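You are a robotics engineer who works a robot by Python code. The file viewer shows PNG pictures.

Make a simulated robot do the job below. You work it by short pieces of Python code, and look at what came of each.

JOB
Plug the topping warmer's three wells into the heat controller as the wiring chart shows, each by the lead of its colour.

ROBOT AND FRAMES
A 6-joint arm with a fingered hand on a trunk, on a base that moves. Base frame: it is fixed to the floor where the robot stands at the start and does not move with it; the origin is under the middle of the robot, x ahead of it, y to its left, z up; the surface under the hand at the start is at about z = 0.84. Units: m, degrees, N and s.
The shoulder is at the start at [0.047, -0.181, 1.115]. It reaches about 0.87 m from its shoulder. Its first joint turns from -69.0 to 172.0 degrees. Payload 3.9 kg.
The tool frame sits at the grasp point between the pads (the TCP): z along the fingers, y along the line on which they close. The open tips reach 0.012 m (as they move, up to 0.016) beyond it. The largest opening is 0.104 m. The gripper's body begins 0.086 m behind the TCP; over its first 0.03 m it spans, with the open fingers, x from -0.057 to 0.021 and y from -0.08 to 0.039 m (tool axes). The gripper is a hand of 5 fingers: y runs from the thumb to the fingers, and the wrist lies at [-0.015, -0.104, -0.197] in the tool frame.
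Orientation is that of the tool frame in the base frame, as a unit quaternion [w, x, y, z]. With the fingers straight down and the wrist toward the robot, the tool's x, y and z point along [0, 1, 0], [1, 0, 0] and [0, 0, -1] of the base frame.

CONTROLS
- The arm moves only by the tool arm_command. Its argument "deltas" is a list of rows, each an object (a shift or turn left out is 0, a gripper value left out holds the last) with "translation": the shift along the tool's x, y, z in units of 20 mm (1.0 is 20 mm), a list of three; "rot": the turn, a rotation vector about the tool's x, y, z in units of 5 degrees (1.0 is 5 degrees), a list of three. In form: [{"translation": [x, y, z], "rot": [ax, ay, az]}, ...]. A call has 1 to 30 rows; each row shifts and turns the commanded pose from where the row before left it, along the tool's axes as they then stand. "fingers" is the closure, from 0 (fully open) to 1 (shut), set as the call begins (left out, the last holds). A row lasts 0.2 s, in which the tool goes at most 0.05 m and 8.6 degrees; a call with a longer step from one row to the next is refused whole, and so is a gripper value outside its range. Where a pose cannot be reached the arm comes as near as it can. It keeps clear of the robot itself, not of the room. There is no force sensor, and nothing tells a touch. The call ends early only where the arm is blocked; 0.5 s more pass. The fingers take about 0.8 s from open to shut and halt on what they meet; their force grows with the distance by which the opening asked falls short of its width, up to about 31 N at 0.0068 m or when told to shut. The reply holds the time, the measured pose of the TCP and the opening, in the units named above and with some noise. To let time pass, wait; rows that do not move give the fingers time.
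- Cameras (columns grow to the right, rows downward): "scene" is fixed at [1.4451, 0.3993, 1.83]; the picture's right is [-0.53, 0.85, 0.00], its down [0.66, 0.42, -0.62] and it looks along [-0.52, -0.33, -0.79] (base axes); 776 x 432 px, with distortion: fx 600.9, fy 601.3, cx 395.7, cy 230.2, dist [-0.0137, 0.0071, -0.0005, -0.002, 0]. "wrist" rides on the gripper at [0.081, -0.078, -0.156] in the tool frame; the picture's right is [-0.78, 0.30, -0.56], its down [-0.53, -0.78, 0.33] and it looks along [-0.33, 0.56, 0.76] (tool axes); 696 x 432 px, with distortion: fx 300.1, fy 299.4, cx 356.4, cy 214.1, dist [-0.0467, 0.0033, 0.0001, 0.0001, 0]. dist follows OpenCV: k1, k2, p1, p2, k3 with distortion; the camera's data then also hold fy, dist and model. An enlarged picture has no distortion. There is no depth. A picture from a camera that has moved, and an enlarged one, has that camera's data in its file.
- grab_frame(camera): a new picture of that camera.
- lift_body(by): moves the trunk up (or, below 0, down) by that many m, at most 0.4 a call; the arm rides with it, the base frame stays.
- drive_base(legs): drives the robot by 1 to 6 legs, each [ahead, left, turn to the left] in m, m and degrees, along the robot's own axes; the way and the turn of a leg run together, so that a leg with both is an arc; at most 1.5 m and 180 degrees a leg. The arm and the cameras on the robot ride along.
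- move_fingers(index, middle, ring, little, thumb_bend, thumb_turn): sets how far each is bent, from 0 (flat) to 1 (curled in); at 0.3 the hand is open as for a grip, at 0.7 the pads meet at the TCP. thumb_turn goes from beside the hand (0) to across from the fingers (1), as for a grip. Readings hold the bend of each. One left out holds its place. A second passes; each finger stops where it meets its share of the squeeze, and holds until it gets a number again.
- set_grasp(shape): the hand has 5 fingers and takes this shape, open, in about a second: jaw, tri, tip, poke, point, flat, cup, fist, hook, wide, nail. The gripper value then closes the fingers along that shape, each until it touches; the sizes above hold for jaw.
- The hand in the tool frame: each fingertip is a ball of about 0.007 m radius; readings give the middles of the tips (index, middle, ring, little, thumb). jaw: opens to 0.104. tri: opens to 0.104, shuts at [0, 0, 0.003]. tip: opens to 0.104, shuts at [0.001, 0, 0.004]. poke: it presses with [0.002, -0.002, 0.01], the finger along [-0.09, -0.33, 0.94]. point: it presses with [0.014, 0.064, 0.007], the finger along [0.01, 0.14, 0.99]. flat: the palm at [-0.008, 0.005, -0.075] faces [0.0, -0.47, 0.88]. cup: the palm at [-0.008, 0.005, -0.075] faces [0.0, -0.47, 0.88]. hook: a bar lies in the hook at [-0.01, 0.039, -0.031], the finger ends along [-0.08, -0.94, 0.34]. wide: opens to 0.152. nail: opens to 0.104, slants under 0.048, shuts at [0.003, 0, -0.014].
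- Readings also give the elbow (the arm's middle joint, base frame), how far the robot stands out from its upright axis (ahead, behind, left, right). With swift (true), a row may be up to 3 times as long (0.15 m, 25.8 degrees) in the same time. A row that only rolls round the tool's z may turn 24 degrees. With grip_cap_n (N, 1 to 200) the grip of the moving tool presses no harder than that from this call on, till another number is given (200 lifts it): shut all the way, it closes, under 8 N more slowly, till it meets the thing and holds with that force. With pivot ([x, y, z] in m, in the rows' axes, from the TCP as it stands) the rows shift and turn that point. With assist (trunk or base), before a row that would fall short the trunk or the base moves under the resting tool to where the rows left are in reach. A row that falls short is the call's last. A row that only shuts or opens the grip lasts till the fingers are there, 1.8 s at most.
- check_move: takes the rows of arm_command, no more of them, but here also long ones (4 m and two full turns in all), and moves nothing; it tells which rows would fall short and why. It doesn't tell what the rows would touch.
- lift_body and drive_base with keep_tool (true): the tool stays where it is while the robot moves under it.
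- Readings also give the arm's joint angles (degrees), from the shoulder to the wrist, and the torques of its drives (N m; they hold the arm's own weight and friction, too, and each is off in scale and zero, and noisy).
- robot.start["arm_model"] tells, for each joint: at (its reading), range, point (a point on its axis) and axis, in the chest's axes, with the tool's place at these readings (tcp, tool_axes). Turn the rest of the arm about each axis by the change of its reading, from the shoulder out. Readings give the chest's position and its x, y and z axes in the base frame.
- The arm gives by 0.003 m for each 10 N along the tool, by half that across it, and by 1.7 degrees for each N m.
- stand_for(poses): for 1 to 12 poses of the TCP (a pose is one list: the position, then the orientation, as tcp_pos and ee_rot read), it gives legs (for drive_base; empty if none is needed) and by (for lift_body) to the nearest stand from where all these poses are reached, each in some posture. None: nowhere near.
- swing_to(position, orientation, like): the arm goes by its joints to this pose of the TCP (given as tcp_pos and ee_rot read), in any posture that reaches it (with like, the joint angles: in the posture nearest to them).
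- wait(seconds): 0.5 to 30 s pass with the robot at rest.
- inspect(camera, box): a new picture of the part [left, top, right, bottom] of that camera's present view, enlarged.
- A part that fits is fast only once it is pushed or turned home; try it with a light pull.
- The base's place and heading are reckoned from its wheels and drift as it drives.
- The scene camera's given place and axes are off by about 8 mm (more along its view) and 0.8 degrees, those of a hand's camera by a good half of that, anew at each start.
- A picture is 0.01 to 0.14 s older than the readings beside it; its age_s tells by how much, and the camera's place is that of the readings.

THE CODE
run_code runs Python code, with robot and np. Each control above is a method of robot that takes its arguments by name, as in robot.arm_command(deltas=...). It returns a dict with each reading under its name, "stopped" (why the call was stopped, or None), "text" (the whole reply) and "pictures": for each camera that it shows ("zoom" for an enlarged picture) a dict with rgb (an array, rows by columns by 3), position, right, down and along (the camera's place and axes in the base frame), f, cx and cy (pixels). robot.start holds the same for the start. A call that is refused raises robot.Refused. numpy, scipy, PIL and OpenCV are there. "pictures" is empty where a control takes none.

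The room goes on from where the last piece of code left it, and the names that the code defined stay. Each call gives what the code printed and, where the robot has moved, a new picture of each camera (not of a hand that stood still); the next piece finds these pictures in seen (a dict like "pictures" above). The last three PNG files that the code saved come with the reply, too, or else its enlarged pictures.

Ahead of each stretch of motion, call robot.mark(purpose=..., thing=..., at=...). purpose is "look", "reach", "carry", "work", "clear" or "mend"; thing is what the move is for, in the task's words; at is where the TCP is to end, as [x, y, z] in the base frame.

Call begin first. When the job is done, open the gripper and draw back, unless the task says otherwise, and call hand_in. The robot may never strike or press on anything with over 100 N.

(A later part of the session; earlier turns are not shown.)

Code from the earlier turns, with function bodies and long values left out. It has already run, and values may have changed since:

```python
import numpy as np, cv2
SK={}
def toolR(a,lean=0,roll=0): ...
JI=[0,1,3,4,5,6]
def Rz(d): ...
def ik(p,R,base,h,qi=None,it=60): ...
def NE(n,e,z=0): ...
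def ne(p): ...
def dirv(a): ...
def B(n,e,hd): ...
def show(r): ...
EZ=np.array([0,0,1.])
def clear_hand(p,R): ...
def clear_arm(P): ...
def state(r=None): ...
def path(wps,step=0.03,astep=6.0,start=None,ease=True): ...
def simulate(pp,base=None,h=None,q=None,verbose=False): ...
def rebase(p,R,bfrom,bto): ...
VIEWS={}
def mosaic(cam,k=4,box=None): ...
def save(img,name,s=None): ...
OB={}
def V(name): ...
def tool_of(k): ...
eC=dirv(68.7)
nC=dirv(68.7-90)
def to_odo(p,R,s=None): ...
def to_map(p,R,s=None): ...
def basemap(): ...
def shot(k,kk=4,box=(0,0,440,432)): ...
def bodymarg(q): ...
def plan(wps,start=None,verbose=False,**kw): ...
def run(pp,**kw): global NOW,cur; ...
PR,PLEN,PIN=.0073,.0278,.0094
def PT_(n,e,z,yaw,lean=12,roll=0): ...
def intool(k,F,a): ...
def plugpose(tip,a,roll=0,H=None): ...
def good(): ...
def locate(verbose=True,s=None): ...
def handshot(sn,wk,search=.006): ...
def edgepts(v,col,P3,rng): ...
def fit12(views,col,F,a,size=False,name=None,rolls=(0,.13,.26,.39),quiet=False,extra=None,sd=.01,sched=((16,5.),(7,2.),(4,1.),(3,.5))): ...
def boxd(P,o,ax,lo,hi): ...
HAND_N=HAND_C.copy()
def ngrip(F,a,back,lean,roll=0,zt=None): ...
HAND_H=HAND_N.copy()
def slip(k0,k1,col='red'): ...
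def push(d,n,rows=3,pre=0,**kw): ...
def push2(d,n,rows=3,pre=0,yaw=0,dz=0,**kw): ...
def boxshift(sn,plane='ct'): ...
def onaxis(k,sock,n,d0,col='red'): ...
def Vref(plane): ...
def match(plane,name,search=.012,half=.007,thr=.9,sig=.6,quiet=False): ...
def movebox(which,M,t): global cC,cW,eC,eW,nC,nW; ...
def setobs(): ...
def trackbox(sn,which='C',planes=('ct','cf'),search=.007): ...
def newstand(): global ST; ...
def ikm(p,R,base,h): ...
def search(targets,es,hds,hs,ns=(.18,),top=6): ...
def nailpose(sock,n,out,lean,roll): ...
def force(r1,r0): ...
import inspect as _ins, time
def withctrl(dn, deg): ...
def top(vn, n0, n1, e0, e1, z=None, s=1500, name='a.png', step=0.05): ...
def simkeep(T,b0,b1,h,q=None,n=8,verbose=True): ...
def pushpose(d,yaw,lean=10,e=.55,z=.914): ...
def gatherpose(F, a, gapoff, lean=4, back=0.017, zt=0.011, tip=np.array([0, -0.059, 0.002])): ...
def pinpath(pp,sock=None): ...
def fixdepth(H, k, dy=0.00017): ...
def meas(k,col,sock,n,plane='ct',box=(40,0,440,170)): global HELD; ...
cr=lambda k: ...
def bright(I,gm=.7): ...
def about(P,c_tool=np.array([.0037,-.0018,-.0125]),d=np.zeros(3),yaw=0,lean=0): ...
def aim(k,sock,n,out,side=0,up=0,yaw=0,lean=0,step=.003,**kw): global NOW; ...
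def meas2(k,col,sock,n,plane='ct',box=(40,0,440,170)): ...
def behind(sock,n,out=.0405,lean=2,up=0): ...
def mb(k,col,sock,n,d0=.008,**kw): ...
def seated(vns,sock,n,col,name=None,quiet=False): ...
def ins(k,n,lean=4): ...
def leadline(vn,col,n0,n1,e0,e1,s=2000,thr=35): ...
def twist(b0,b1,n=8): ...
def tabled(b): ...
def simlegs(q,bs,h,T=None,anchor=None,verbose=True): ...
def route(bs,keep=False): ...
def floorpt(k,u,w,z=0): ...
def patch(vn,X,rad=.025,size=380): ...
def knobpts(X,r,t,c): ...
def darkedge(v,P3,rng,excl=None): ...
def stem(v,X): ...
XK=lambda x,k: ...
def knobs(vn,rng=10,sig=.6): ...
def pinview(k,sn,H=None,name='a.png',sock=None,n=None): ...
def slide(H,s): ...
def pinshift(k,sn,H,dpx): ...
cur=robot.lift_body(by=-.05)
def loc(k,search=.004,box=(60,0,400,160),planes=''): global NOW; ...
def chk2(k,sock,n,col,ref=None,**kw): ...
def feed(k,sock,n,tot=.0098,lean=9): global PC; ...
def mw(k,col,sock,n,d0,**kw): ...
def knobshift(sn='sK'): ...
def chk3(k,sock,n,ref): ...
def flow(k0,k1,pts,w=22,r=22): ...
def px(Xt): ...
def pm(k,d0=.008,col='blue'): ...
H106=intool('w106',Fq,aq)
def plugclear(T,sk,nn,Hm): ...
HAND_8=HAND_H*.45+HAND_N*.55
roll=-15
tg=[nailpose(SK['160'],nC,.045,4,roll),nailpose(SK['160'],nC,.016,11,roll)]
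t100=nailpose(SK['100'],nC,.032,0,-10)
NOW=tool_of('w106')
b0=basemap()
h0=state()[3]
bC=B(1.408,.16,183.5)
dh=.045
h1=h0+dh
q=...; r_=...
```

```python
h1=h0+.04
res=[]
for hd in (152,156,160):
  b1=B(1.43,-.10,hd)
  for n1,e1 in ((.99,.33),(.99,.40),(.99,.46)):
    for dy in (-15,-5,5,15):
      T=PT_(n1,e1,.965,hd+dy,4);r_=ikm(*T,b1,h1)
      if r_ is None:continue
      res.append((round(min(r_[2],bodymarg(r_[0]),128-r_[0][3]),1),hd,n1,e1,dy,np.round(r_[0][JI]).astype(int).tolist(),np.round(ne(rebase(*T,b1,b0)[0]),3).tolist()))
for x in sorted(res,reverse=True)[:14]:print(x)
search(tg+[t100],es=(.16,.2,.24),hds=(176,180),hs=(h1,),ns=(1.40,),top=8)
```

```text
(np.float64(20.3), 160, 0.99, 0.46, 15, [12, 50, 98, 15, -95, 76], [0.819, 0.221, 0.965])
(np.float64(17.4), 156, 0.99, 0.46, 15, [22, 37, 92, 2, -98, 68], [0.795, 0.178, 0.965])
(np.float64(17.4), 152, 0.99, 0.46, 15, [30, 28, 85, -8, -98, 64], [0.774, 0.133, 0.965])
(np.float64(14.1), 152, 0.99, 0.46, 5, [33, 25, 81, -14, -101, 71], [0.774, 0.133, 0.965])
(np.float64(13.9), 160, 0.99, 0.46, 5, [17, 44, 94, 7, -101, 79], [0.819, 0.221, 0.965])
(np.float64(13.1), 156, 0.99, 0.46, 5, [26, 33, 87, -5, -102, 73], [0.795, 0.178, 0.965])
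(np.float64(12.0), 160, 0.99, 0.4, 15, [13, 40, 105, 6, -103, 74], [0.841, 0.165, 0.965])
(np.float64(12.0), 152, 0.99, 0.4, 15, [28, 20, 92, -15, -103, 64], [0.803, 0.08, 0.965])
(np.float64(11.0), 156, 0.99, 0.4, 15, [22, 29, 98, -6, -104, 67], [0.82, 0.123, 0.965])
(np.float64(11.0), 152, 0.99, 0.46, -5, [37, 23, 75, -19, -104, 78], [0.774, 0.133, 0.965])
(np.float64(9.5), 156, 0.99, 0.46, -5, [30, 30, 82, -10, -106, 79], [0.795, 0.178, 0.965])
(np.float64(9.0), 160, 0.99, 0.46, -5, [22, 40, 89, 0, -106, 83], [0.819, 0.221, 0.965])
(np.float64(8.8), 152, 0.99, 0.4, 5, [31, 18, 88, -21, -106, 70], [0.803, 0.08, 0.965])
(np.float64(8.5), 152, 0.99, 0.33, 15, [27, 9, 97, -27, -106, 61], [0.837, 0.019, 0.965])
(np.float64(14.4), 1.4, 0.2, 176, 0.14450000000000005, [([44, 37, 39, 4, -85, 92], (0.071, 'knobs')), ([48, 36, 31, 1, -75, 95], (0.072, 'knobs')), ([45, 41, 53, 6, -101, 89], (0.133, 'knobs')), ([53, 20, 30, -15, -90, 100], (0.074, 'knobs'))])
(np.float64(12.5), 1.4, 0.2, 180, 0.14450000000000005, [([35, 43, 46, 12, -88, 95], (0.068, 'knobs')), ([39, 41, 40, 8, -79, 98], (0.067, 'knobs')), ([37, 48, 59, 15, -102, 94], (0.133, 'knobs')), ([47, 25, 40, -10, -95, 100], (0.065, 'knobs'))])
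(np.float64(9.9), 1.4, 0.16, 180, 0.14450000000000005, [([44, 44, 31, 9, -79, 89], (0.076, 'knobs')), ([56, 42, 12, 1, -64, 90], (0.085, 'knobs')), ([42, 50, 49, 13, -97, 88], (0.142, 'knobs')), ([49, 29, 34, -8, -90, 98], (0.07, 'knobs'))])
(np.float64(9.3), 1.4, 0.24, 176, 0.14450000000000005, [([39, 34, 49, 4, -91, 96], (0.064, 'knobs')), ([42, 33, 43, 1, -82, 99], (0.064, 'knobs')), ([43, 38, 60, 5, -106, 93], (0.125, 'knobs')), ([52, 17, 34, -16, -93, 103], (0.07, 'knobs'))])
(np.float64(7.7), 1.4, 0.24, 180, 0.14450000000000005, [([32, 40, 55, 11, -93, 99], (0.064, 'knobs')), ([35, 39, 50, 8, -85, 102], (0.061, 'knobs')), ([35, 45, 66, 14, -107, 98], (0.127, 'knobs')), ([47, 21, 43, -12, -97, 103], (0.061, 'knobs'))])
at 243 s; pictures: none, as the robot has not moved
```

```python
b1=B(1.43,-.135,153);b2=B(1.42,.06,153);bC=B(1.402,.20,176.5)
TA1=PT_(.995,.30,.965,174,4);TA0=rebase(*TA1,b1,b0);print(ne(TA0[0]))
N1=(NOW[0]+EZ*.04,NOW[1])
pp=path([(TA0[0],TA0[1],.02)],start=N1,astep=4.5);q=simulate(pp,b0,h1,ik(*N1,b0,h1,state()[4])[0])
q,TA2,_=simlegs(q,[b0,b1,b2],h1,anchor=SK['compote'])
for b_ in twist(b0,b1)[1][::2]+twist(b1,b2)[1][1::2]: print(np.round(ne(rebase(*TA0,b0,b_)[0]),3),end=' ')
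TF=nailpose(SK['160'],nC,.062,4,-15);TF=(TF[0]+EZ*.08+eC*.015,TF[1]);print('\n',ne(TF[0]))
TF2=rebase(*TF,bC,b2);print(ne(TF2[0]))
pp=path([(TF2[0],TF2[1],.025)],start=TA2,astep=4.5);q=simulate(pp,b2,h1,q,verbose=True)
simlegs(q,[b2,bC],h1,anchor=SK['compote'])
for b_ in twist(b2,bC)[1]: print(np.round(ne(rebase(*TF,bC,b_)[0]),3),end=' ')
```

```text
[0.8417 0.0357 0.965 ]
rows 8 err,marg,arm,hand,dq [0, 9, (0.103, 'table', 5), (0.0581, 'sign', 0, 0), 5] end q [  24.   13.  102.  -20. -106.   58.]
  to [ 1.43 -0.14] 153 tcp [0.995 0.3   0.965] 174 err,marg,arm,hand,body,table,lead,J4 [0, 99, (0.085, 'table'), (0.0651, 'warmer', 1), 28.3, 0.045, 1.491, 99, 102] [  24.   13.  102.  -20. -106.   58.]
  to [1.42 0.06] 153 tcp [0.985 0.495 0.965] 174 err,marg,arm,hand,body,table,lead,J4 [0, 99, (0.176, 'table'), (0.0508, 'warmer', 1), 28.3, 0.036, 0.273, 99, 102] [  24.   13.  102.  -20. -106.   58.]
[0.842 0.036 0.965] [ 1.328 -0.767  0.965] [ 2.086 -0.213  0.965] [1.469 0.494 0.965] [0.994 0.328 0.965] [0.991 0.384 0.965] [0.988 0.439 0.965] [0.985 0.495 0.965] 
 [0.7981 0.6909 0.9424]
[1.062  0.751  0.9424]
0 [0.985 0.495 0.965] [  24.   13.  102.  -20. -106.   58.] 0.0 (0.176, 'table') (0.0508, 'warmer', 1)
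1 [0.991 0.516 0.963] [  24.   17.  101.  -16. -107.   63.] 0.0 (0.183, 'table') (0.0503, 'warmer', 1)
2 [0.998 0.538 0.961] [  24.   21.  100.  -12. -108.   67.] 0.0 (0.191, 'warmer') (0.0504, 'warmer', 1)
3 [1.004 0.559 0.959] [  24.   25.   98.   -8. -108.   72.] 0.0 (0.192, 'warmer') (0.0513, 'warmer', 1)
4 [1.011 0.58  0.957] [  24.   29.   96.   -4. -109.   76.] 0.0 (0.192, 'warmer') (0.0528, 'warmer', 1)
5 [1.017 0.602 0.956] [  24.   32.   93.    0. -109.   80.] 0.0 (0.193, 'warmer') (0.0559, 'warmer', 1)
6 [1.023 0.623 0.954] [  24.   35.   90.    4. -108.   84.] 0.0 (0.192, 'knobs') (0.0589, 'warmer', 11)
7 [1.03  0.644 0.952] [  25.   38.   87.    7. -107.   87.] 0.0 (0.192, 'knobs') (0.0596, 'warmer', 11)
8 [1.036 0.666 0.95 ] [  26.   40.   83.    9. -107.   89.] 0.0 (0.193, 'warmer') (0.063, 'warmer', 11)
9 [1.043 0.687 0.948] [  28.   42.   78.   11. -105.   91.] 0.0 (0.193, 'warmer') (0.073, 'warmer', 11)
10 [1.049 0.708 0.946] [  30.   43.   73.   13. -104.   92.] 0.0 (0.194, 'warmer') (0.0877, 'warmer', 11)
11 [1.056 0.73  0.944] [  33.   44.   66.   13. -102.   92.] 0.0 (0.197, 'warmer') (0.1053, 'warmer', 11)
12 [1.062 0.751 0.942] [  38.   44.   58.   12. -100.   92.] 0.0 (0.203, 'warmer') (0.1117, 'table', 1)
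rows 12 err,marg,arm,hand,dq [0, 6, (0.176, 'table', 0), (0.0503, 'warmer', 1, 1), 8] end q [  38.   44.   58.   12. -100.   92.]
  to [1.4 0.2] 176 tcp [0.798 0.691 0.942] 148 err,marg,arm,hand,body,table,lead,J4 [0, 99, (0.124, 'knobs'), (0.0477, 'warmer', 11), 48.8, 0.018, 0.228, 58, 58] [  38.   44.   58.   12. -100.   92.]
[1.062 0.751 0.942] [1.023 0.749 0.942] [0.984 0.745 0.942] [0.946 0.739 0.942] [0.908 0.73  0.942] [0.871 0.719 0.942] [0.834 0.706 0.942] [0.798 0.691 0.942]
at 243 s; pictures: none, as the robot has not moved
```

```python
def twist(b0,b1,n=8):
    th=(b1[2]-b0[2]+180)%360-180;d=Rz(-b0[2])@np.r_[np.array(b1[:2])-b0[:2],0];k=1 if abs(th)<1e-3 else np.radians(th/2)/np.sin(np.radians(th/2));v=Rz(-th/2)@d*k;out=[]
    for t in np.linspace(0,1,n):
        tt=th*t;kk=1 if abs(tt)<1e-3 else np.sin(np.radians(tt/2))/np.radians(tt/2);p=np.r_[b0[:2],0]+Rz(b0[2])@Rz(tt/2)@v*t*kk;out.append([p[0],p[1],b0[2]+tt])
    return [float(v[0]),float(v[1]),float(th)],out
b2=B(1.422,.06,153.5);bC=B(1.412,.215,177.5)
pp1=path([(TA0[0],TA0[1],.02)],start=N1,astep=4.5);q=simulate(pp1,b0,h1,ik(*N1,b0,h1,state()[4])[0])
q,TA2,lg=simlegs(q,[b0,b1,b2],h1,anchor=SK['compote']);print(lg)
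for b_ in twist(b0,b1)[1]+twist(b1,b2)[1][1::2]: print(np.round(ne(rebase(*TA0,b0,b_)[0]),3),end=' ')
print();search(tg+[t100],es=(.2,.215,.23),hds=(176,178,180),hs=(h1,),ns=(1.412,),top=8)
```

```text
rows 8 err,marg,arm,hand,dq [0, 9, (0.103, 'table', 5), (0.0581, 'sign', 0, 0), 5] end q [  24.   13.  102.  -20. -106.   58.]
  to [ 1.43 -0.14] -207 tcp [0.995 0.3   0.965] 174 err,marg,arm,hand,body,table,lead,J4 [0, 99, (0.103, 'table'), (0.0488, 'warmer', 1), 28.3, 0.045, 0.542, 99, 102] [  24.   13.  102.  -20. -106.   58.]
  to [1.42 0.06] 154 tcp [0.983 0.491 0.965] 174 err,marg,arm,hand,body,table,lead,J4 [0, 99, (0.175, 'table'), (0.0504, 'warmer', 1), 28.3, 0.038, 0.273, 99, 102] [  24.   13.  102.  -20. -106.   58.]
[[-0.002364553824033667, -0.011420214417447422, -27.769783329057873], [0.02749650740939511, -0.1932179696650245, 0.5]]
[0.842 0.036 0.965] [0.855 0.078 0.965] [0.872 0.118 0.965] [0.892 0.158 0.965] [0.914 0.196 0.965] [0.938 0.233 0.965] [0.965 0.267 0.965] [0.995 0.3   0.965] [0.993 0.327 0.965] [0.99  0.382 0.965] [0.987 0.437 0.965] [0.983 0.491 0.965] 
(np.float64(16.1), 1.412, 0.2, 178, 0.14450000000000005, [([46, 38, 33, 4, -82, 91], (0.074, 'knobs')), ([53, 37, 22, -1, -71, 95], (0.077, 'knobs')), ([46, 42, 49, 6, -99, 89], (0.138, 'knobs')), ([57, 22, 24, -15, -87, 101], (0.08, 'knobs'))])
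(np.float64(15.2), 1.412, 0.215, 176, 0.14450000000000005, [([47, 35, 34, 1, -83, 92], (0.073, 'knobs')), ([53, 33, 24, -3, -72, 96], (0.076, 'knobs')), ([49, 38, 50, 3, -100, 89], (0.136, 'knobs')), ([60, 18, 18, -18, -85, 102], (0.084, 'knobs'))])
(np.float64(14.9), 1.412, 0.2, 180, 0.14450000000000005, [([42, 41, 38, 8, -84, 93], (0.072, 'knobs')), ([47, 40, 29, 4, -74, 96], (0.073, 'knobs')), ([42, 46, 53, 11, -100, 91], (0.137, 'knobs')), ([52, 25, 30, -12, -90, 101], (0.074, 'knobs'))])
(np.float64(13.9), 1.412, 0.215, 178, 0.14450000000000005, [([43, 37, 38, 4, -85, 93], (0.071, 'knobs')), ([48, 36, 31, 1, -75, 97], (0.072, 'knobs')), ([45, 42, 53, 6, -101, 91], (0.134, 'knobs')), ([56, 21, 26, -15, -89, 102], (0.078, 'knobs'))])
(np.float64(13.2), 1.412, 0.23, 176, 0.14450000000000005, [([45, 34, 39, 1, -86, 94], (0.07, 'knobs')), ([49, 33, 31, -2, -76, 97], (0.071, 'knobs')), ([47, 37, 53, 3, -102, 91], (0.133, 'knobs')), ([59, 17, 21, -18, -87, 103], (0.082, 'knobs'))])
(np.float64(12.8), 1.412, 0.215, 180, 0.14450000000000005, [([39, 40, 43, 8, -87, 95], (0.069, 'knobs')), ([43, 39, 36, 5, -78, 98], (0.069, 'knobs')), ([41, 45, 56, 11, -102, 93], (0.134, 'knobs')), ([52, 23, 32, -12, -91, 101], (0.072, 'knobs'))])
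(np.float64(11.9), 1.412, 0.23, 178, 0.14450000000000005, [([41, 36, 43, 4, -88, 95], (0.069, 'knobs')), ([45, 35, 36, 2, -79, 98], (0.069, 'knobs')), ([44, 41, 56, 6, -103, 92], (0.131, 'knobs')), ([55, 19, 28, -15, -90, 103], (0.076, 'knobs'))])
(np.float64(11.0), 1.412, 0.23, 180, 0.14450000000000005, [([37, 39, 46, 8, -89, 96], (0.068, 'knobs')), ([41, 38, 40, 5, -80, 100], (0.067, 'knobs')), ([40, 44, 59, 11, -104, 94], (0.131, 'knobs')), ([51, 22, 34, -13, -93, 102], (0.071, 'knobs'))])
at 243 s; pictures: none, as the robot has not moved
```

```python
bC=B(1.412,.215,178.5)
robot.mark(purpose='carry',thing='blue lead, second plug, to 160 F',at=to_odo(*TF)[0].tolist())
z0=cur['tcp_pos'][2];cur=robot.lift_body(by=.04);print(cur['text'][:300]);show(cur)
m=to_map(*state()[:2]);print(ne(m[0]),ne(NOW[0]))
NOW=(NOW[0]+EZ*(cur['tcp_pos'][2]-z0),NOW[1])
pp1=path([(TA0[0],TA0[1],.02)],start=NOW,astep=4.5)
run(pp1,fingers=1.0,grip_cap_n=7)
if cur['opening']>.008:
    route([b1,b2])
shot('w107b',6,(290,205,420,340));save(bright(np.hstack([cr('w106b'),cr('w107b')])),'a.png')
```

```text
time_s: 243.8
tcp_pos: [0.6764, -0.3355, 0.906]
ee_rot: [-0.029, -0.4, 0.916, -0.017]
opening: 0.0093
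shape: nail
bend: [0.74, 1.0, 1.0, 1.0, 0.5, 1.0]
fingertips: [[0.0029, 0.0114, -0.013], [-0.0092, -0.0022, -0.0564], [-0.0244, -0.0034, -0.0635], [-0.0372, -0.0058, -0.0694], [0.003, -0.0143, -0.01
{'stopped': None, 'time_s': 243.8, 'tcp_pos': [0.6764, -0.3355, 0.906], 'ee_rot': [-0.029, -0.4, 0.916, -0.017], 'opening': 0.0093, 'bend': [0.74, 1.0, 1.0, 1.0, 0.5, 1.0], 'joint angles': [37.5, 4.7, 0.0, 72.8, -18.6, -79.5, 43.6], 'robot x, y, heading': [1.3091, -0.6376, -177.0], 'chest position': [1.3307, -0.6323, 1.2623]}
tips [[0.0029, 0.0114, -0.013], [-0.0092, -0.0022, -0.0564], [-0.0244, -0.0034, -0.0635], [-0.0372, -0.0058, -0.0694], [0.003, -0.0143, -0.0155]]
[ 0.7336 -0.0643  0.9061] [ 0.7349 -0.064   0.8679]
{'stopped': None, 'time_s': 246.1, 'tcp_pos': [0.8105, -0.2775, 0.9651], 'ee_rot': [-0.035, -0.208, 0.977, -0.007], 'opening': 0.0101, 'bend': [0.74, 1.0, 1.0, 1.0, 0.5, 1.0], 'joint angles': [24.8, 12.1, 0.0, 103.6, -21.8, -106.7, 57.1], 'robot x, y, heading': [1.3091, -0.6376, -177.0], 'chest position': [1.3314, -0.6325, 1.2612]}
tips [[0.003, 0.0109, -0.0141], [-0.0083, -0.0037, -0.0585], [-0.0248, -0.0047, -0.0651], [-0.0368, -0.0062, -0.0702], [0.0014, -0.0139, -0.0149]]
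torques [9.82, 3.59, -0.46, 6.19, -1.11, 0.33, -0.03]
miss mm [-0.4476 -1.8995  0.1119] [0.0388 0.1354 0.0355]
legs [[ -0.002  -0.011 -27.77 ]
 [  0.027  -0.193   0.5  ]]
{'stopped': None, 'time_s': 250.0, 'tcp_pos': [1.0911, 0.1138, 0.965], 'ee_rot': [-0.035, 0.028, 0.999, 0.0], 'opening': 0.0101, 'bend': [0.74, 1.0, 1.0, 1.0, 0.5, 1.0], 'joint angles': [24.8, 12.0, 0.0, 103.6, -21.9, -106.7, 57.1], 'robot x, y, heading': [1.3736, -0.4287, 155.8], 'chest position': [1.3942, -0.4383, 1.2611]}
tips [[0.003, 0.0109, -0.0141], [-0.0085, -0.003, -0.0589], [-0.0248, -0.0047, -0.0651], [-0.0368, -0.0062, -0.0702], [0.0034, -0.014, -0.0145]]
[]
base ne [1.4231 0.072  0.    ] 153.56977964104635 tcp ne [0.9838 0.5027 0.965 ] reading [0.9817 0.4945 0.965 ]
at 250 s; pictures: scene, wrist, a.png
```

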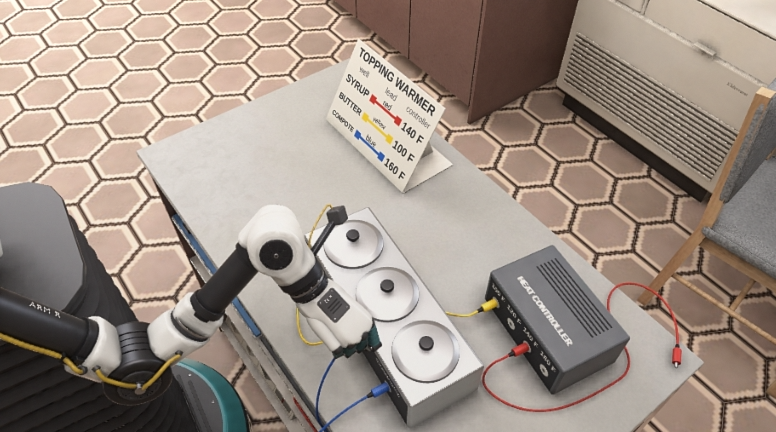

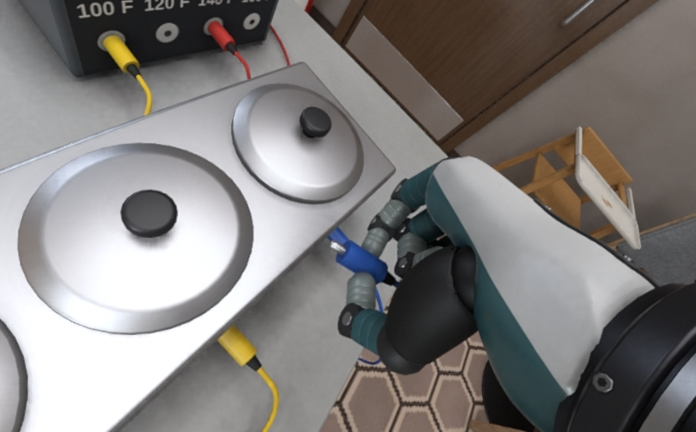

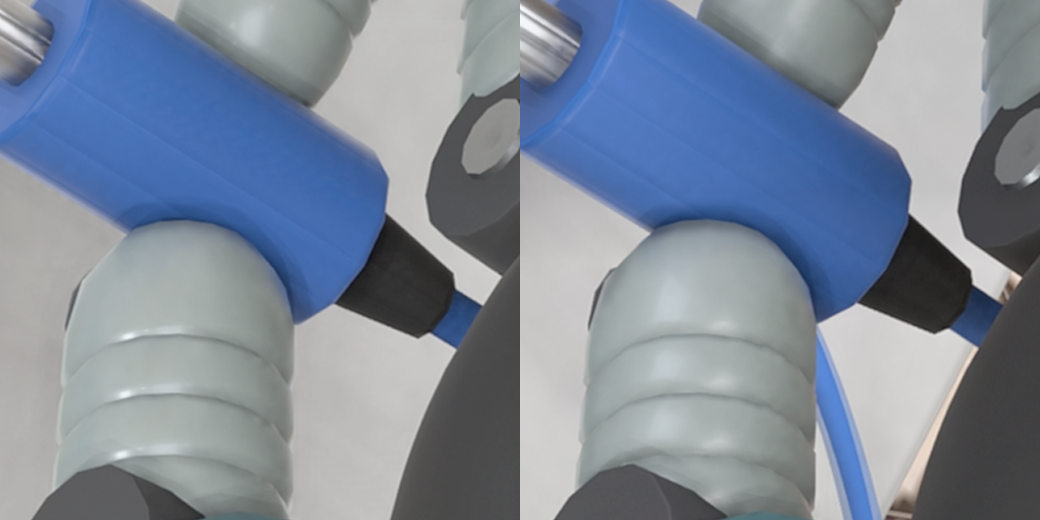

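```python
shot('w107',4,(60,0,420,260));handshot('s107','w107',search=.015);locate(False);knobs('w107',rng=6);locate(False);knobs('w107',rng=3);locate()
VIEWS['s107b']=mosaic('scene',4,(220,324,414,432));save(V('s107b'),'a.png')
shot('w107c',3,(280,250,520,432));save(bright(V('w107c')['rgb']),'b.png')
shot('w107d',6,(70,0,290,110));save(bright(V('w107d')['rgb']),'c.png')
P=tool_of('w107');print(ne(P[0]),ne(np.r_[basemap()[:2],0]),basemap()[2])
```

```text
knobs w107 {'butter': (54, [-0.02, -0.18], 0.64), 'compote': (60, [0.22, -0.47], 0.25)}
knobs w107 {'butter': (55, [0.03, 0.06], 0.51), 'compote': (60, [0.04, 0.01], 0.19)}
{'w107': (2, 0.21), 's107': [0.1, 0.1, 0.1, 0.3]} stand [12.66, 2.11, -0.22, 0.01, -0.0, -2.45] noise [-0.21, 0.17, 0.34, -0.01, 0.04, -0.02]
[0.9847 0.4935 0.9645] [1.4246 0.0691 0.    ] 153.35018570253257
at 251 s; pictures: a.png, b.png, c.png
```

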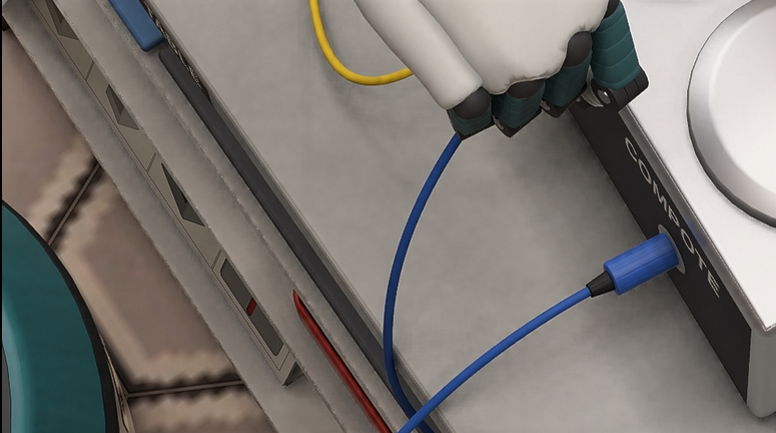

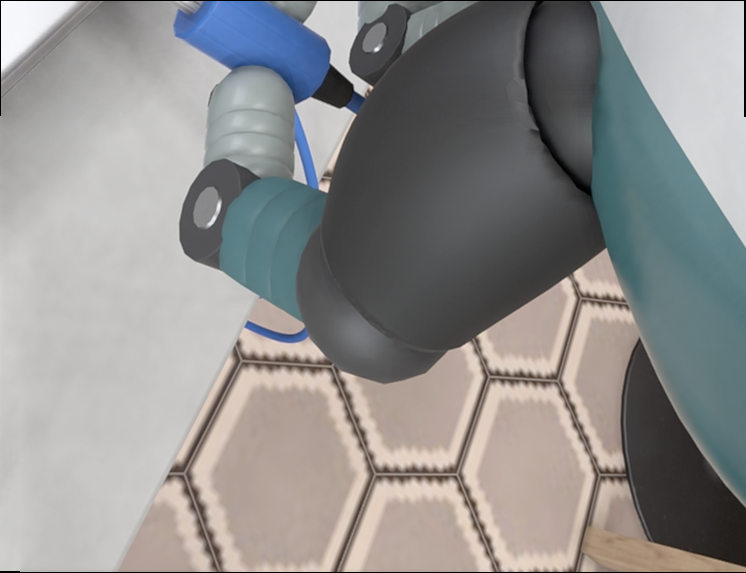

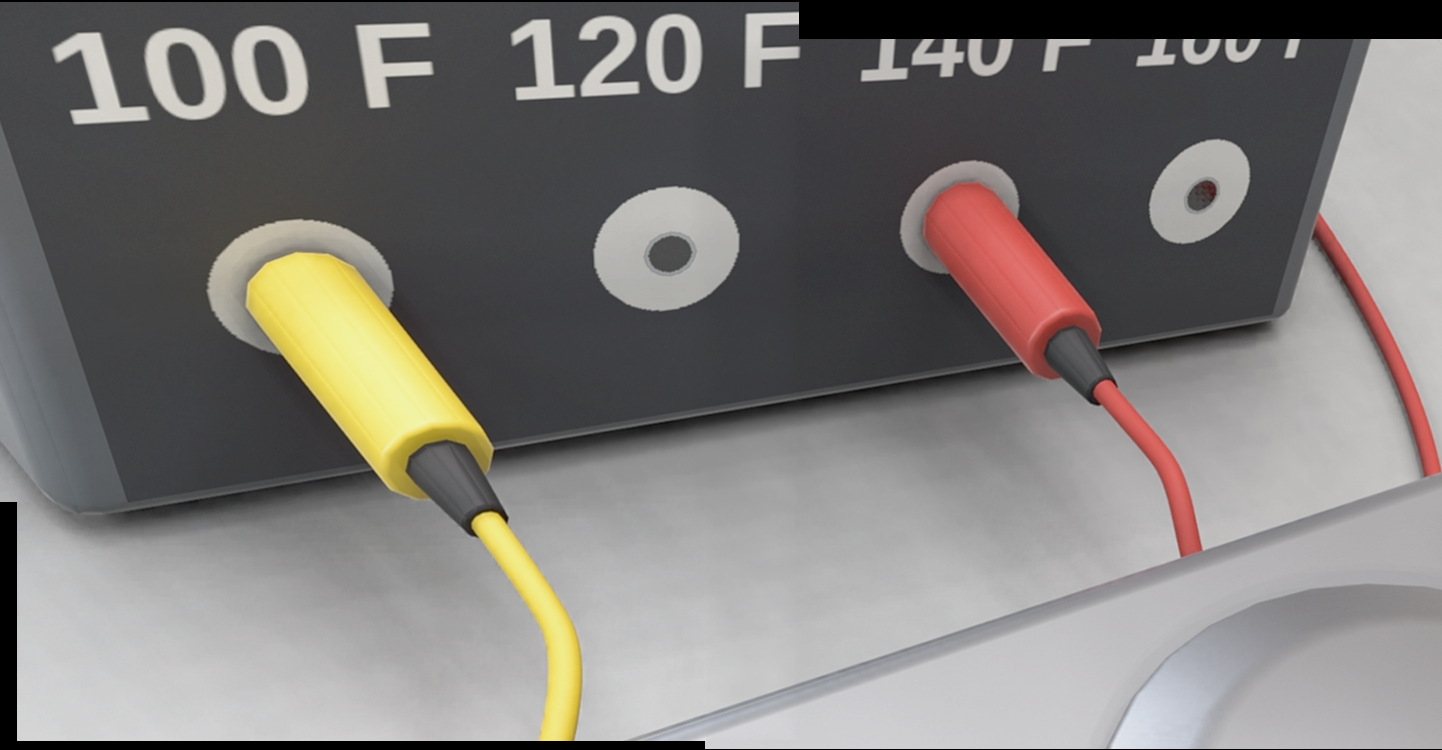

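```python
seated(['s106d','w107d'],SK['100'],nC,'yellow','a.png');seated(['s106d','w107d'],SK['140'],nC,'red','b.png')
```

```text
yellow gap mm 0.54 yaw -1.0 pitch 3.5 off [-0.55 -0.25] cost 0.27 [115, 320]
red gap mm 0.28 yaw -0.7 pitch -1.0 off [-0.31 -0.34] cost 0.25 [125, 212]
at 251 s; pictures: a.png, b.png
```

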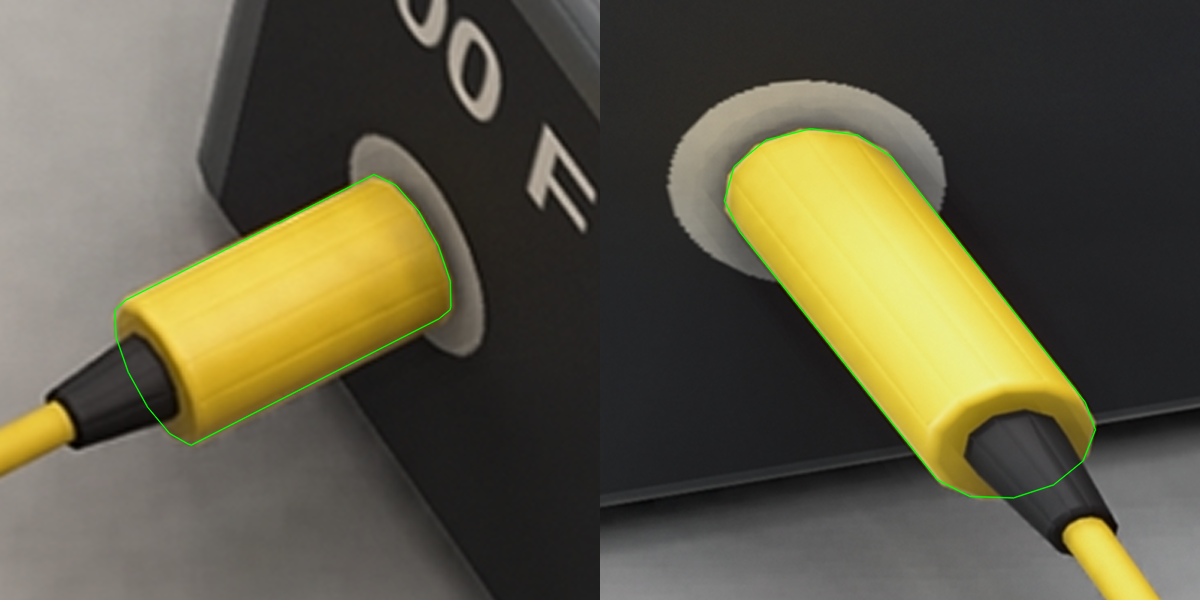

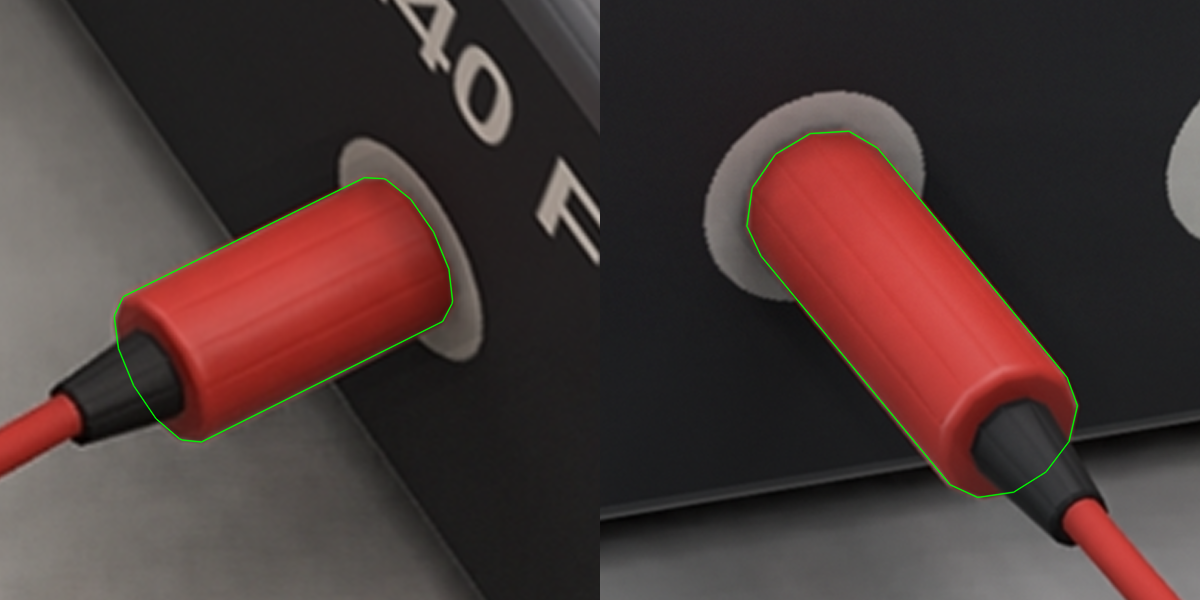

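```python
NOW=tool_of('w107');b2=basemap();h1=state()[3]
TF=(TF[0]+EZ*.006,TF[1])
TF2=rebase(*TF,bC,b2);print(ne(TF2[0]))
pp=plan([(TF2[0],TF2[1],.025)],astep=4.5)
run(pp)
print(cur['opening'])
if cur['opening']>.008: route([bC])
shot('w108b',6,(290,205,420,340));save(bright(np.hstack([cr('w107b'),cr('w108b')])),'a.png')
```

```text
[1.0712 0.7608 0.9484]
rows 12 err,marg,arm,hand,dq [0, 5, (0.173, 'table', 0), (0.0502, 'warmer', 1, 0), 8] end q [  37.   46.   60.   14. -102.   94.]
check: every row is in reach
{'stopped': None, 'time_s': 254.2, 'tcp_pos': [1.2584, 0.3401, 0.9498], 'ee_rot': [-0.091, 0.445, 0.885, -0.1], 'opening': 0.0096, 'bend': [0.74, 1.0, 1.0, 1.0, 0.5, 1.0], 'joint angles': [35.2, 47.3, 0.0, 63.8, 15.9, -103.2, 95.2], 'robot x, y, heading': [1.3735, -0.4288, 155.8], 'chest position': [1.3942, -0.4367, 1.262]}
tips [[0.003, 0.0109, -0.0141], [-0.0085, -0.003, -0.0589], [-0.0248, -0.0047, -0.0651], [-0.0368, -0.0062, -0.0702], [0.0015, -0.0143, -0.015]]
torques [8.66, 15.24, -0.12, 6.15, -1.29, -0.03, 0.03]
miss mm [-0.2246  0.4646  1.1988] [0.257  0.1153 0.2702]
0.0096
legs [[-0.005 -0.148 25.15 ]]
{'stopped': None, 'time_s': 256.5, 'tcp_pos': [0.9789, 0.3627, 0.9501], 'ee_rot': [-0.068, 0.242, 0.961, -0.118], 'opening': 0.0097, 'bend': [0.74, 1.0, 1.0, 1.0, 0.5, 1.0], 'joint angles': [35.2, 47.3, 0.0, 63.9, 15.8, -103.2, 95.3], 'robot x, y, heading': [1.4068, -0.2905, -179.4], 'chest position': [1.4312, -0.284, 1.2621]}
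tips [[0.0035, 0.0107, -0.0144], [-0.0085, -0.003, -0.0589], [-0.0248, -0.0047, -0.0651], [-0.0368, -0.0062, -0.0702], [0.0015, -0.0143, -0.015]]
[]
base ne [1.4121 0.2107 0.    ] 178.15018527040178 tcp ne [0.8012 0.6905 0.9484] reading [0.7986 0.6937 0.9499]
at 257 s; pictures: scene, wrist, a.png
```

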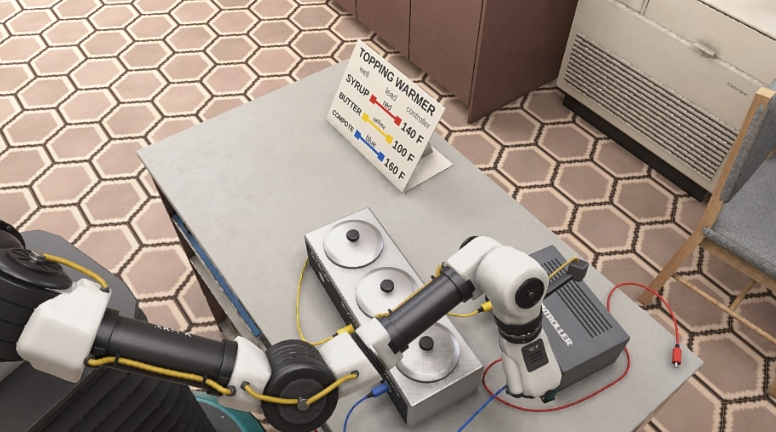

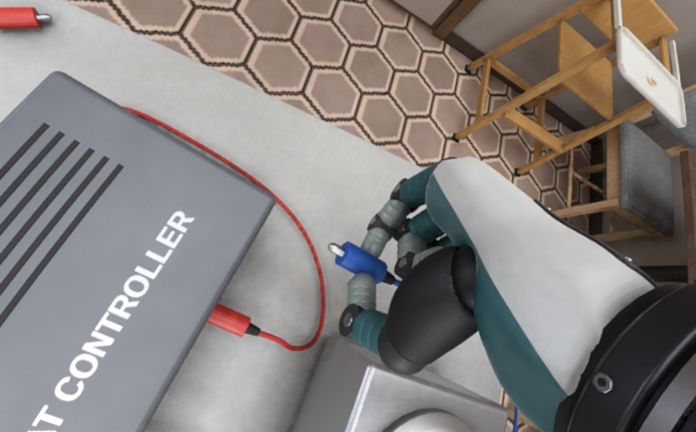

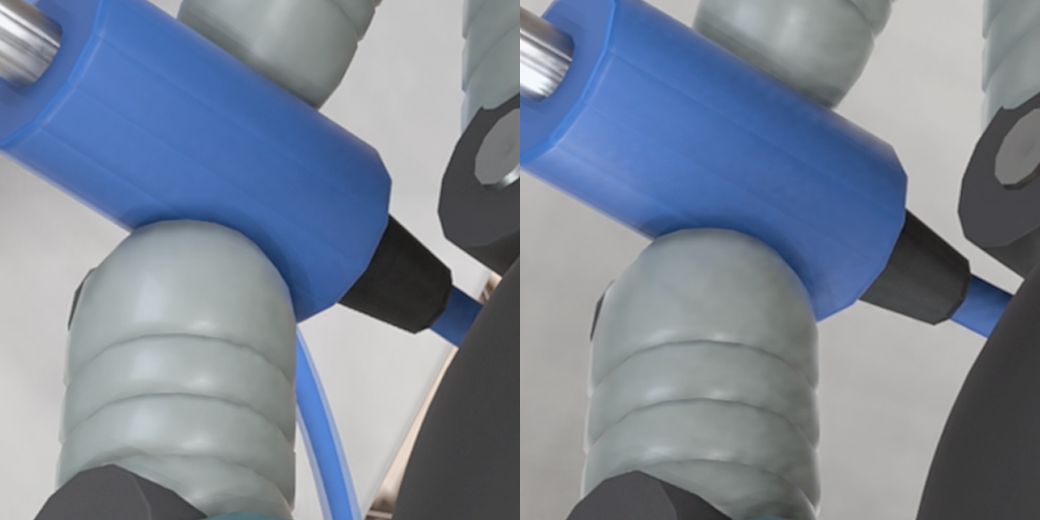

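```python
sock,n=SK['160'],nC
shot('w108',4,(0,120,260,432));match('ct','w108',search=.012,half=.006,thr=.88);locate(False);handshot('s108','w108',search=.008);locate(False);match('ct','w108',search=.003,half=.006,thr=.9);locate()
P=tool_of('w108');print(ne(P[0]))
p,R=P;Fq,aq=fit12([V('w108b')],'blue',p+R@H106[0],R@H106[1],name='b.png');H108=intool('w108',Fq,aq)
HELD=slide(H108,.001)
pinview('w108','s108b',sock=sock,n=n,name='a.png')
```

```text
ct w108 26 of 29 shift mm [ 0.1 -0.3]
ct w108 29 of 29 shift mm [ 0. -0.]
{'w108': (29, 0.37)} stand [12.22, 1.48, -0.06, 0.01, -0.02, -2.67] noise [-0.05, 0.02, 0.1, 0.05, 0.12, 0.01]
[0.7994 0.6932 0.9484]
blue front ne [0.7803 0.698  0.9626] yaw 150.7 pitch 6.6 roll 12 r 0.00740 L 0.02790 cost 0.206 [331] [ 0. -0.]
   w108 in tool: pin tip [ 30.1142  -2.5625 -12.9252] centre [  6.752   -1.4254 -12.2357] lean -1.7 yaw -2.8 tips mid [  2.5  -1.8 -14.7]
at 257 s; pictures: b.png, a.png
```

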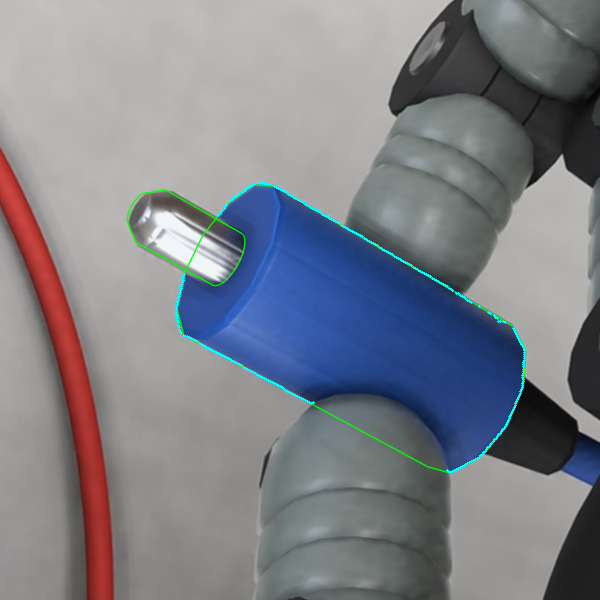

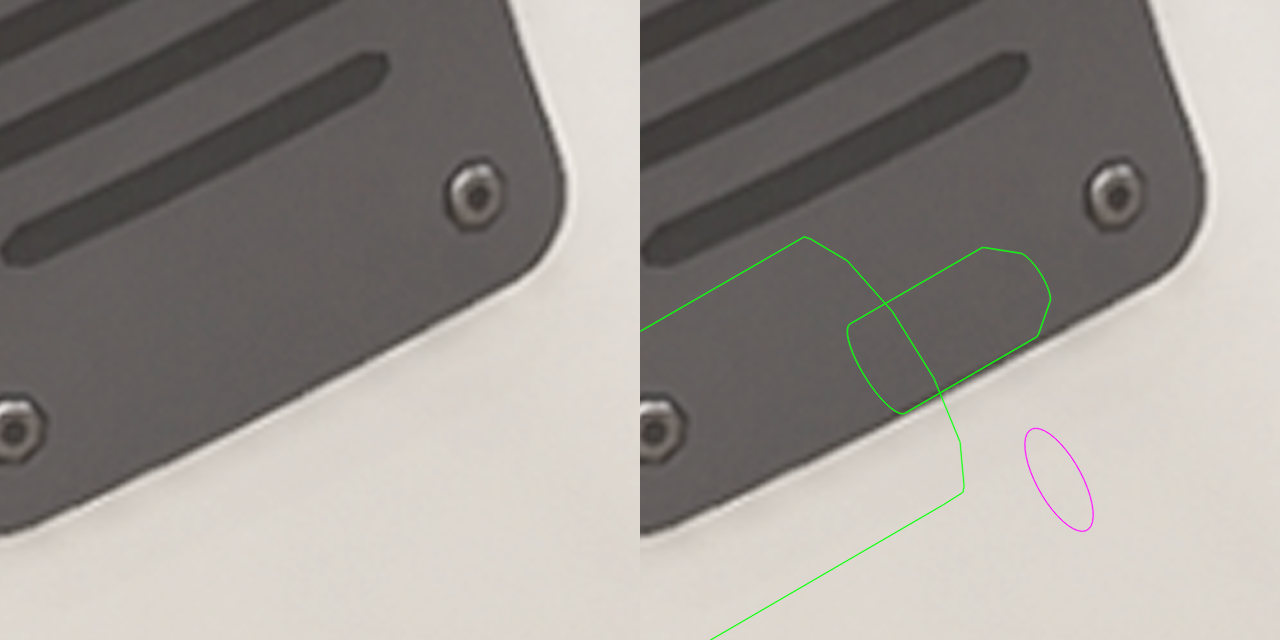

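```python
HELD=slide(H108,.0011);NOW=P
Tp=plugpose(sock+.008*n,-n+np.tan(np.radians(3))*EZ,roll=-15)
print(ne(Tp[0]),clear_hand(*Tp),plugclear(Tp,'140',nC,HAND_H))
pp=plan([(Tp[0]+n*.010+EZ*.035+eC*.003,Tp[1],.018),(Tp[0]+n*.003+EZ*.006+eC*.001,Tp[1],.012),(Tp[0],Tp[1],.005)],astep=4,verbose=True)
print([plugclear(t,'140',nC,HAND_H) for t in pp],[round(float((t[0]+t[1]@(HELD[0]+PIN*HELD[1])-sock)@n),4) for t in pp])
```

```text
[0.7712 0.6807 0.8643] [(0.0182, 'ctrl', 3), (0.0333, 'table', 1)] 0.0095
0 [0.799 0.693 0.948] [  37.   46.   59.   14. -101.   93.] 0.0 (0.129, 'knobs') (0.057, 'warmer', 11)
1 [0.792 0.688 0.93 ] [ 40.  43.  53.  10. -98.  92.] 0.0 (0.116, 'knobs') (0.0479, 'ctrl', 1)
2 [0.786 0.684 0.914] [ 44.  41.  45.   6. -95.  91.] 0.0 (0.108, 'knobs') (0.0403, 'ctrl', 11)
3 [0.782 0.682 0.9  ] [ 49.  39.  36.   3. -91.  90.] 0.0 (0.103, 'knobs') (0.0345, 'ctrl', 11)
4 [0.778 0.681 0.887] [ 51.  38.  30.   1. -87.  90.] 0.0 (0.099, 'knobs') (0.0299, 'ctrl', 2)
5 [0.776 0.681 0.875] [ 55.  37.  22.  -2. -82.  90.] 0.0 (0.095, 'knobs') (0.0254, 'ctrl', 3)
6 [0.773 0.681 0.868] [ 65.  36.   5.  -7. -72.  90.] 0.002 (0.096, 'knobs') (0.021, 'ctrl', 3)
7 [0.771 0.681 0.864] [ 57.  36.  18.  -3. -79.  89.] 0.0091 (0.1, 'knobs') (0.0182, 'ctrl', 3)
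rows 7 err,marg,arm,hand,dq [np.float64(0.0091), 3, (0.095, 'knobs', 5), (0.0182, 'ctrl', 3, 7), 17] end q [ 57.  36.  18.  -3. -79.  89.]
check: every row is in reach
[0.0943, 0.0742, 0.0564, 0.0413, 0.0286, 0.0186, 0.0128, 0.0095] [0.0346, 0.0282, 0.0226, 0.0182, 0.0151, 0.0125, 0.0101, 0.008]
at 257 s; pictures: scene, wrist
```

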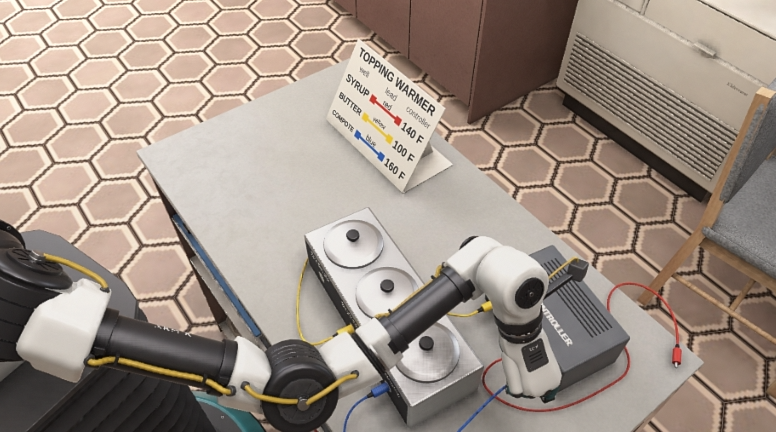

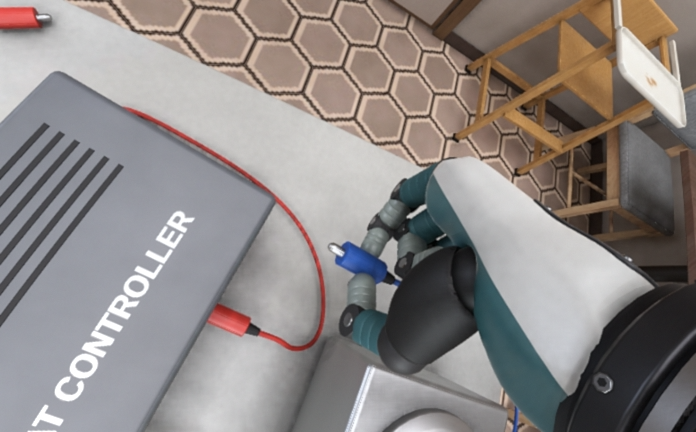

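```python
bm=basemap();print(state()[3],state()[4],ik(*NOW,bm,state()[3],state()[4])[0])
Ti=(Tp[0]-n*.0105,Tp[1]);Tf=nailpose(SK['160'],nC,.016,9,-15);Tb=nailpose(SK['160'],nC,.026,3,-15)
for hh in (.1445,.12,.10,.08,.06):
    o=[]
    for T in (Tp,Ti,Tf,Tb,t100):
        r_=ik(*T,bm,hh,[45,37,0,40,3,-85,92]);o.append((np.round(r_[0][[1,3,5,6]]).astype(int).tolist(),round(r_[1],4),clear_arm(r_[3])[0]))
    print(hh,o)
```

```text
0.14349999999999996 [  35.2   47.3    0.    63.9   15.8 -103.2   95.3] [  36.9326   46.0167    0.       59.2974   13.5732 -100.9583   93.281 ]
0.1445 [([36, 19, -79, 89], np.float64(0.0096), 0.1), ([35, 10, -74, 89], np.float64(0.0214), 0.085), ([36, 19, -71, 94], np.float64(0.0), 0.082), ([35, 9, -71, 89], np.float64(0.0152), 0.082), ([21, 27, -88, 101], np.float64(0.0), 0.078)]
0.12 [([38, 28, -86, 89], np.float64(0.0), 0.078), ([37, 17, -80, 88], np.float64(0.008), 0.1), ([38, 35, -81, 94], np.float64(0.0), 0.067), ([37, 26, -82, 89], np.float64(0.0), 0.078), ([22, 38, -96, 99], np.float64(0.0), 0.061)]
0.1 [([39, 37, -92, 89], np.float64(0.0), 0.065), ([38, 25, -86, 88], np.float64(0.0), 0.077), ([40, 42, -86, 94], np.float64(0.0), 0.056), ([39, 35, -88, 89], np.float64(0.0), 0.064), ([23, 44, -101, 98], np.float64(0.0), 0.048)]
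0.08 [([41, 43, -97, 89], np.float64(0.0), 0.055), ([39, 34, -92, 88], np.float64(0.0), 0.063), ([41, 48, -91, 94], np.float64(0.0), 0.046), ([41, 42, -93, 89], np.float64(0.0), 0.054), ([24, 49, -105, 96], np.float64(0.0), 0.036)]
0.06 [([42, 48, -101, 89], np.float64(0.0), 0.044), ([41, 40, -97, 87], np.float64(0.0), 0.049), ([43, 52, -95, 94], np.float64(0.0), 0.038), ([42, 47, -97, 89], np.float64(0.0), 0.043), ([25, 53, -108, 95], np.float64(0.0), 0.024)]
at 257 s; pictures: none, as the robot has not moved
```

```python
Tl=(NOW[0]-EZ*.052,NOW[1]);c_=clear_hand(*Tl);print(c_)
if c_[0][0]>.015:
    m0=to_map(*state()[:2])[0];cur=robot.lift_body(by=-.052);show(cur);print([l for l in cur['text'].split('\n') if 'short' in l or 'reach' in l])
    shot('w109',4,(0,60,340,432));match('ct','w109',search=.005,half=.006,thr=.88);locate(False);handshot('s109','w109',search=.008);locate(False);match('ct','w109',search=.003,half=.006,thr=.9);locate()
    NOW=tool_of('w109');print(ne(NOW[0]),state()[3]);shot('w109b',6,(290,205,420,340))
    p,R=NOW;Fq,aq=fit12([V('w109b')],'blue',p+R@H108[0],R@H108[1],name='b.png');H109=intool('w109',Fq,aq)
```

```text
[(0.0388, 'warmer', 11), (0.0524, 'ctrl', 11)]
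{'stopped': None, 'time_s': 258.0, 'tcp_pos': [0.9792, 0.3616, 0.8972], 'ee_rot': [-0.068, 0.242, 0.961, -0.118], 'opening': 0.0097, 'bend': [0.74, 1.0, 1.0, 1.0, 0.5, 1.0], 'joint angles': [33.9, 49.3, 0.0, 67.5, 19.0, -104.3, 97.0], 'robot x, y, heading': [1.4068, -0.2905, -179.4], 'chest position': [1.4223, -0.2846, 1.2086]}
tips [[0.0035, 0.0107, -0.0144], [-0.0085, -0.003, -0.0589], [-0.0248, -0.0047, -0.0651], [-0.0368, -0.0062, -0.0702], [0.0015, -0.0143, -0.015]]
[]
ct w109 22 of 22 shift mm [0.1 1.7]
ct w109 22 of 22 shift mm [ 0.  -0.1]
{'w108': (29, 0.34), 'w109': (22, 0.87)} stand [11.0, 2.13, -0.14, -0.04, -0.06, -2.71] noise [-1.16, -0.68, 0.03, -0.31, 0.17, -0.11]
[0.7992 0.6929 0.8966] 0.08999999999999986
blue front ne [0.7785 0.6977 0.9103] yaw 150.8 pitch 6.0 roll 12 r 0.00740 L 0.02790 cost 0.197 [325] [ 0. -0.]
   w109 in tool: pin tip [ 31.4311  -2.7923 -12.3285] centre [  8.0695  -1.6094 -11.6992] lean -1.5 yaw -2.9 tips mid [  2.5  -1.8 -14.7]
at 258 s; pictures: scene, wrist, b.png
```

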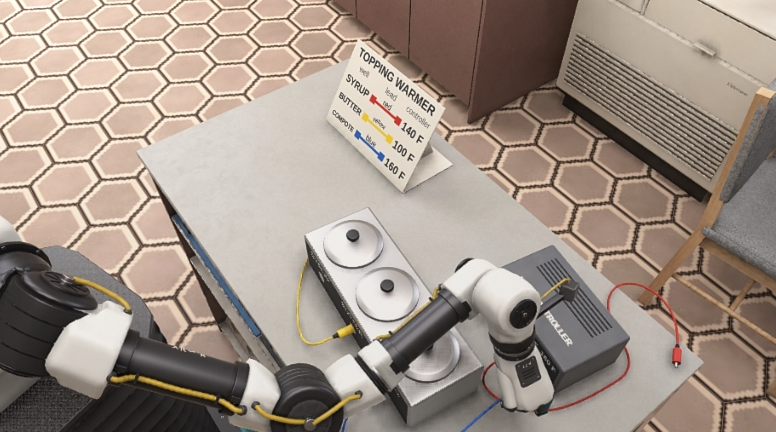

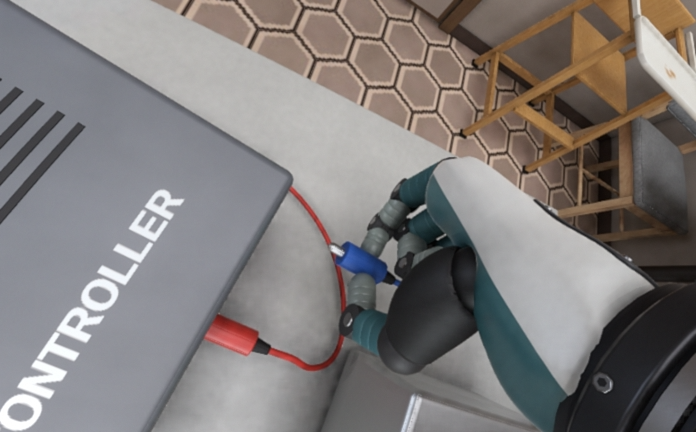

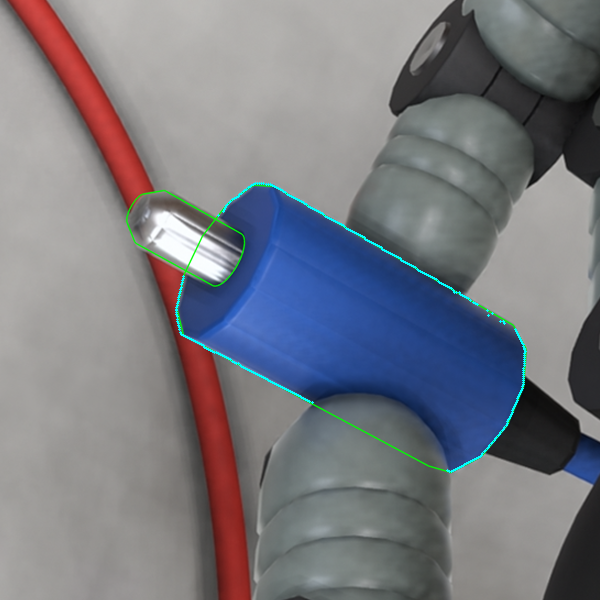

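```python
for k in [k for k in OB if k[0]=='w109']:OB.pop(k)
shot('w109',4,(0,60,340,432));shot('w109b',6,(290,205,420,340));print(VIEWS['w109']['position'],VIEWS['w109b']['position'])
match('ct','w109',search=.005,half=.006,thr=.88);locate(False);handshot('s109','w109',search=.008);locate(False);match('ct','w109',search=.003,half=.006,thr=.9);locate()
NOW=tool_of('w109');print(ne(NOW[0]))
p,R=NOW;Fq,aq=fit12([V('w109b')],'blue',p+R@H108[0],R@H108[1]);H109=intool('w109',Fq,aq)
save(bright(np.hstack([cr('w108b'),cr('w109b')])),'a.png');save(V('s109'),'b.png')
```

```text
[0.9031 0.366  1.0722] [0.9031 0.366  1.0722]
ct w109 22 of 22 shift mm [ 0.2 -1.6]
ct w109 22 of 22 shift mm [ 0. -0.]
{'w108': (29, 0.36), 'w109': (22, 0.36)} stand [11.91, 1.49, -0.04, 0.0, -0.02, -2.65] noise [-0.26, -0.02, -0.13, -0.01, 0.0, -0.03]
[0.7989 0.6932 0.8962]
blue front ne [0.7798 0.6978 0.9107] yaw 150.9 pitch 6.3 roll 12 r 0.00740 L 0.02790 cost 0.195 [324] [ 0. -0.]
   w109 in tool: pin tip [ 30.0898  -2.8512 -13.0848] centre [  6.7274  -1.6533 -12.5138] lean -1.4 yaw -2.9 tips mid [  2.5  -1.8 -14.7]
at 258 s; pictures: a.png, b.png
```

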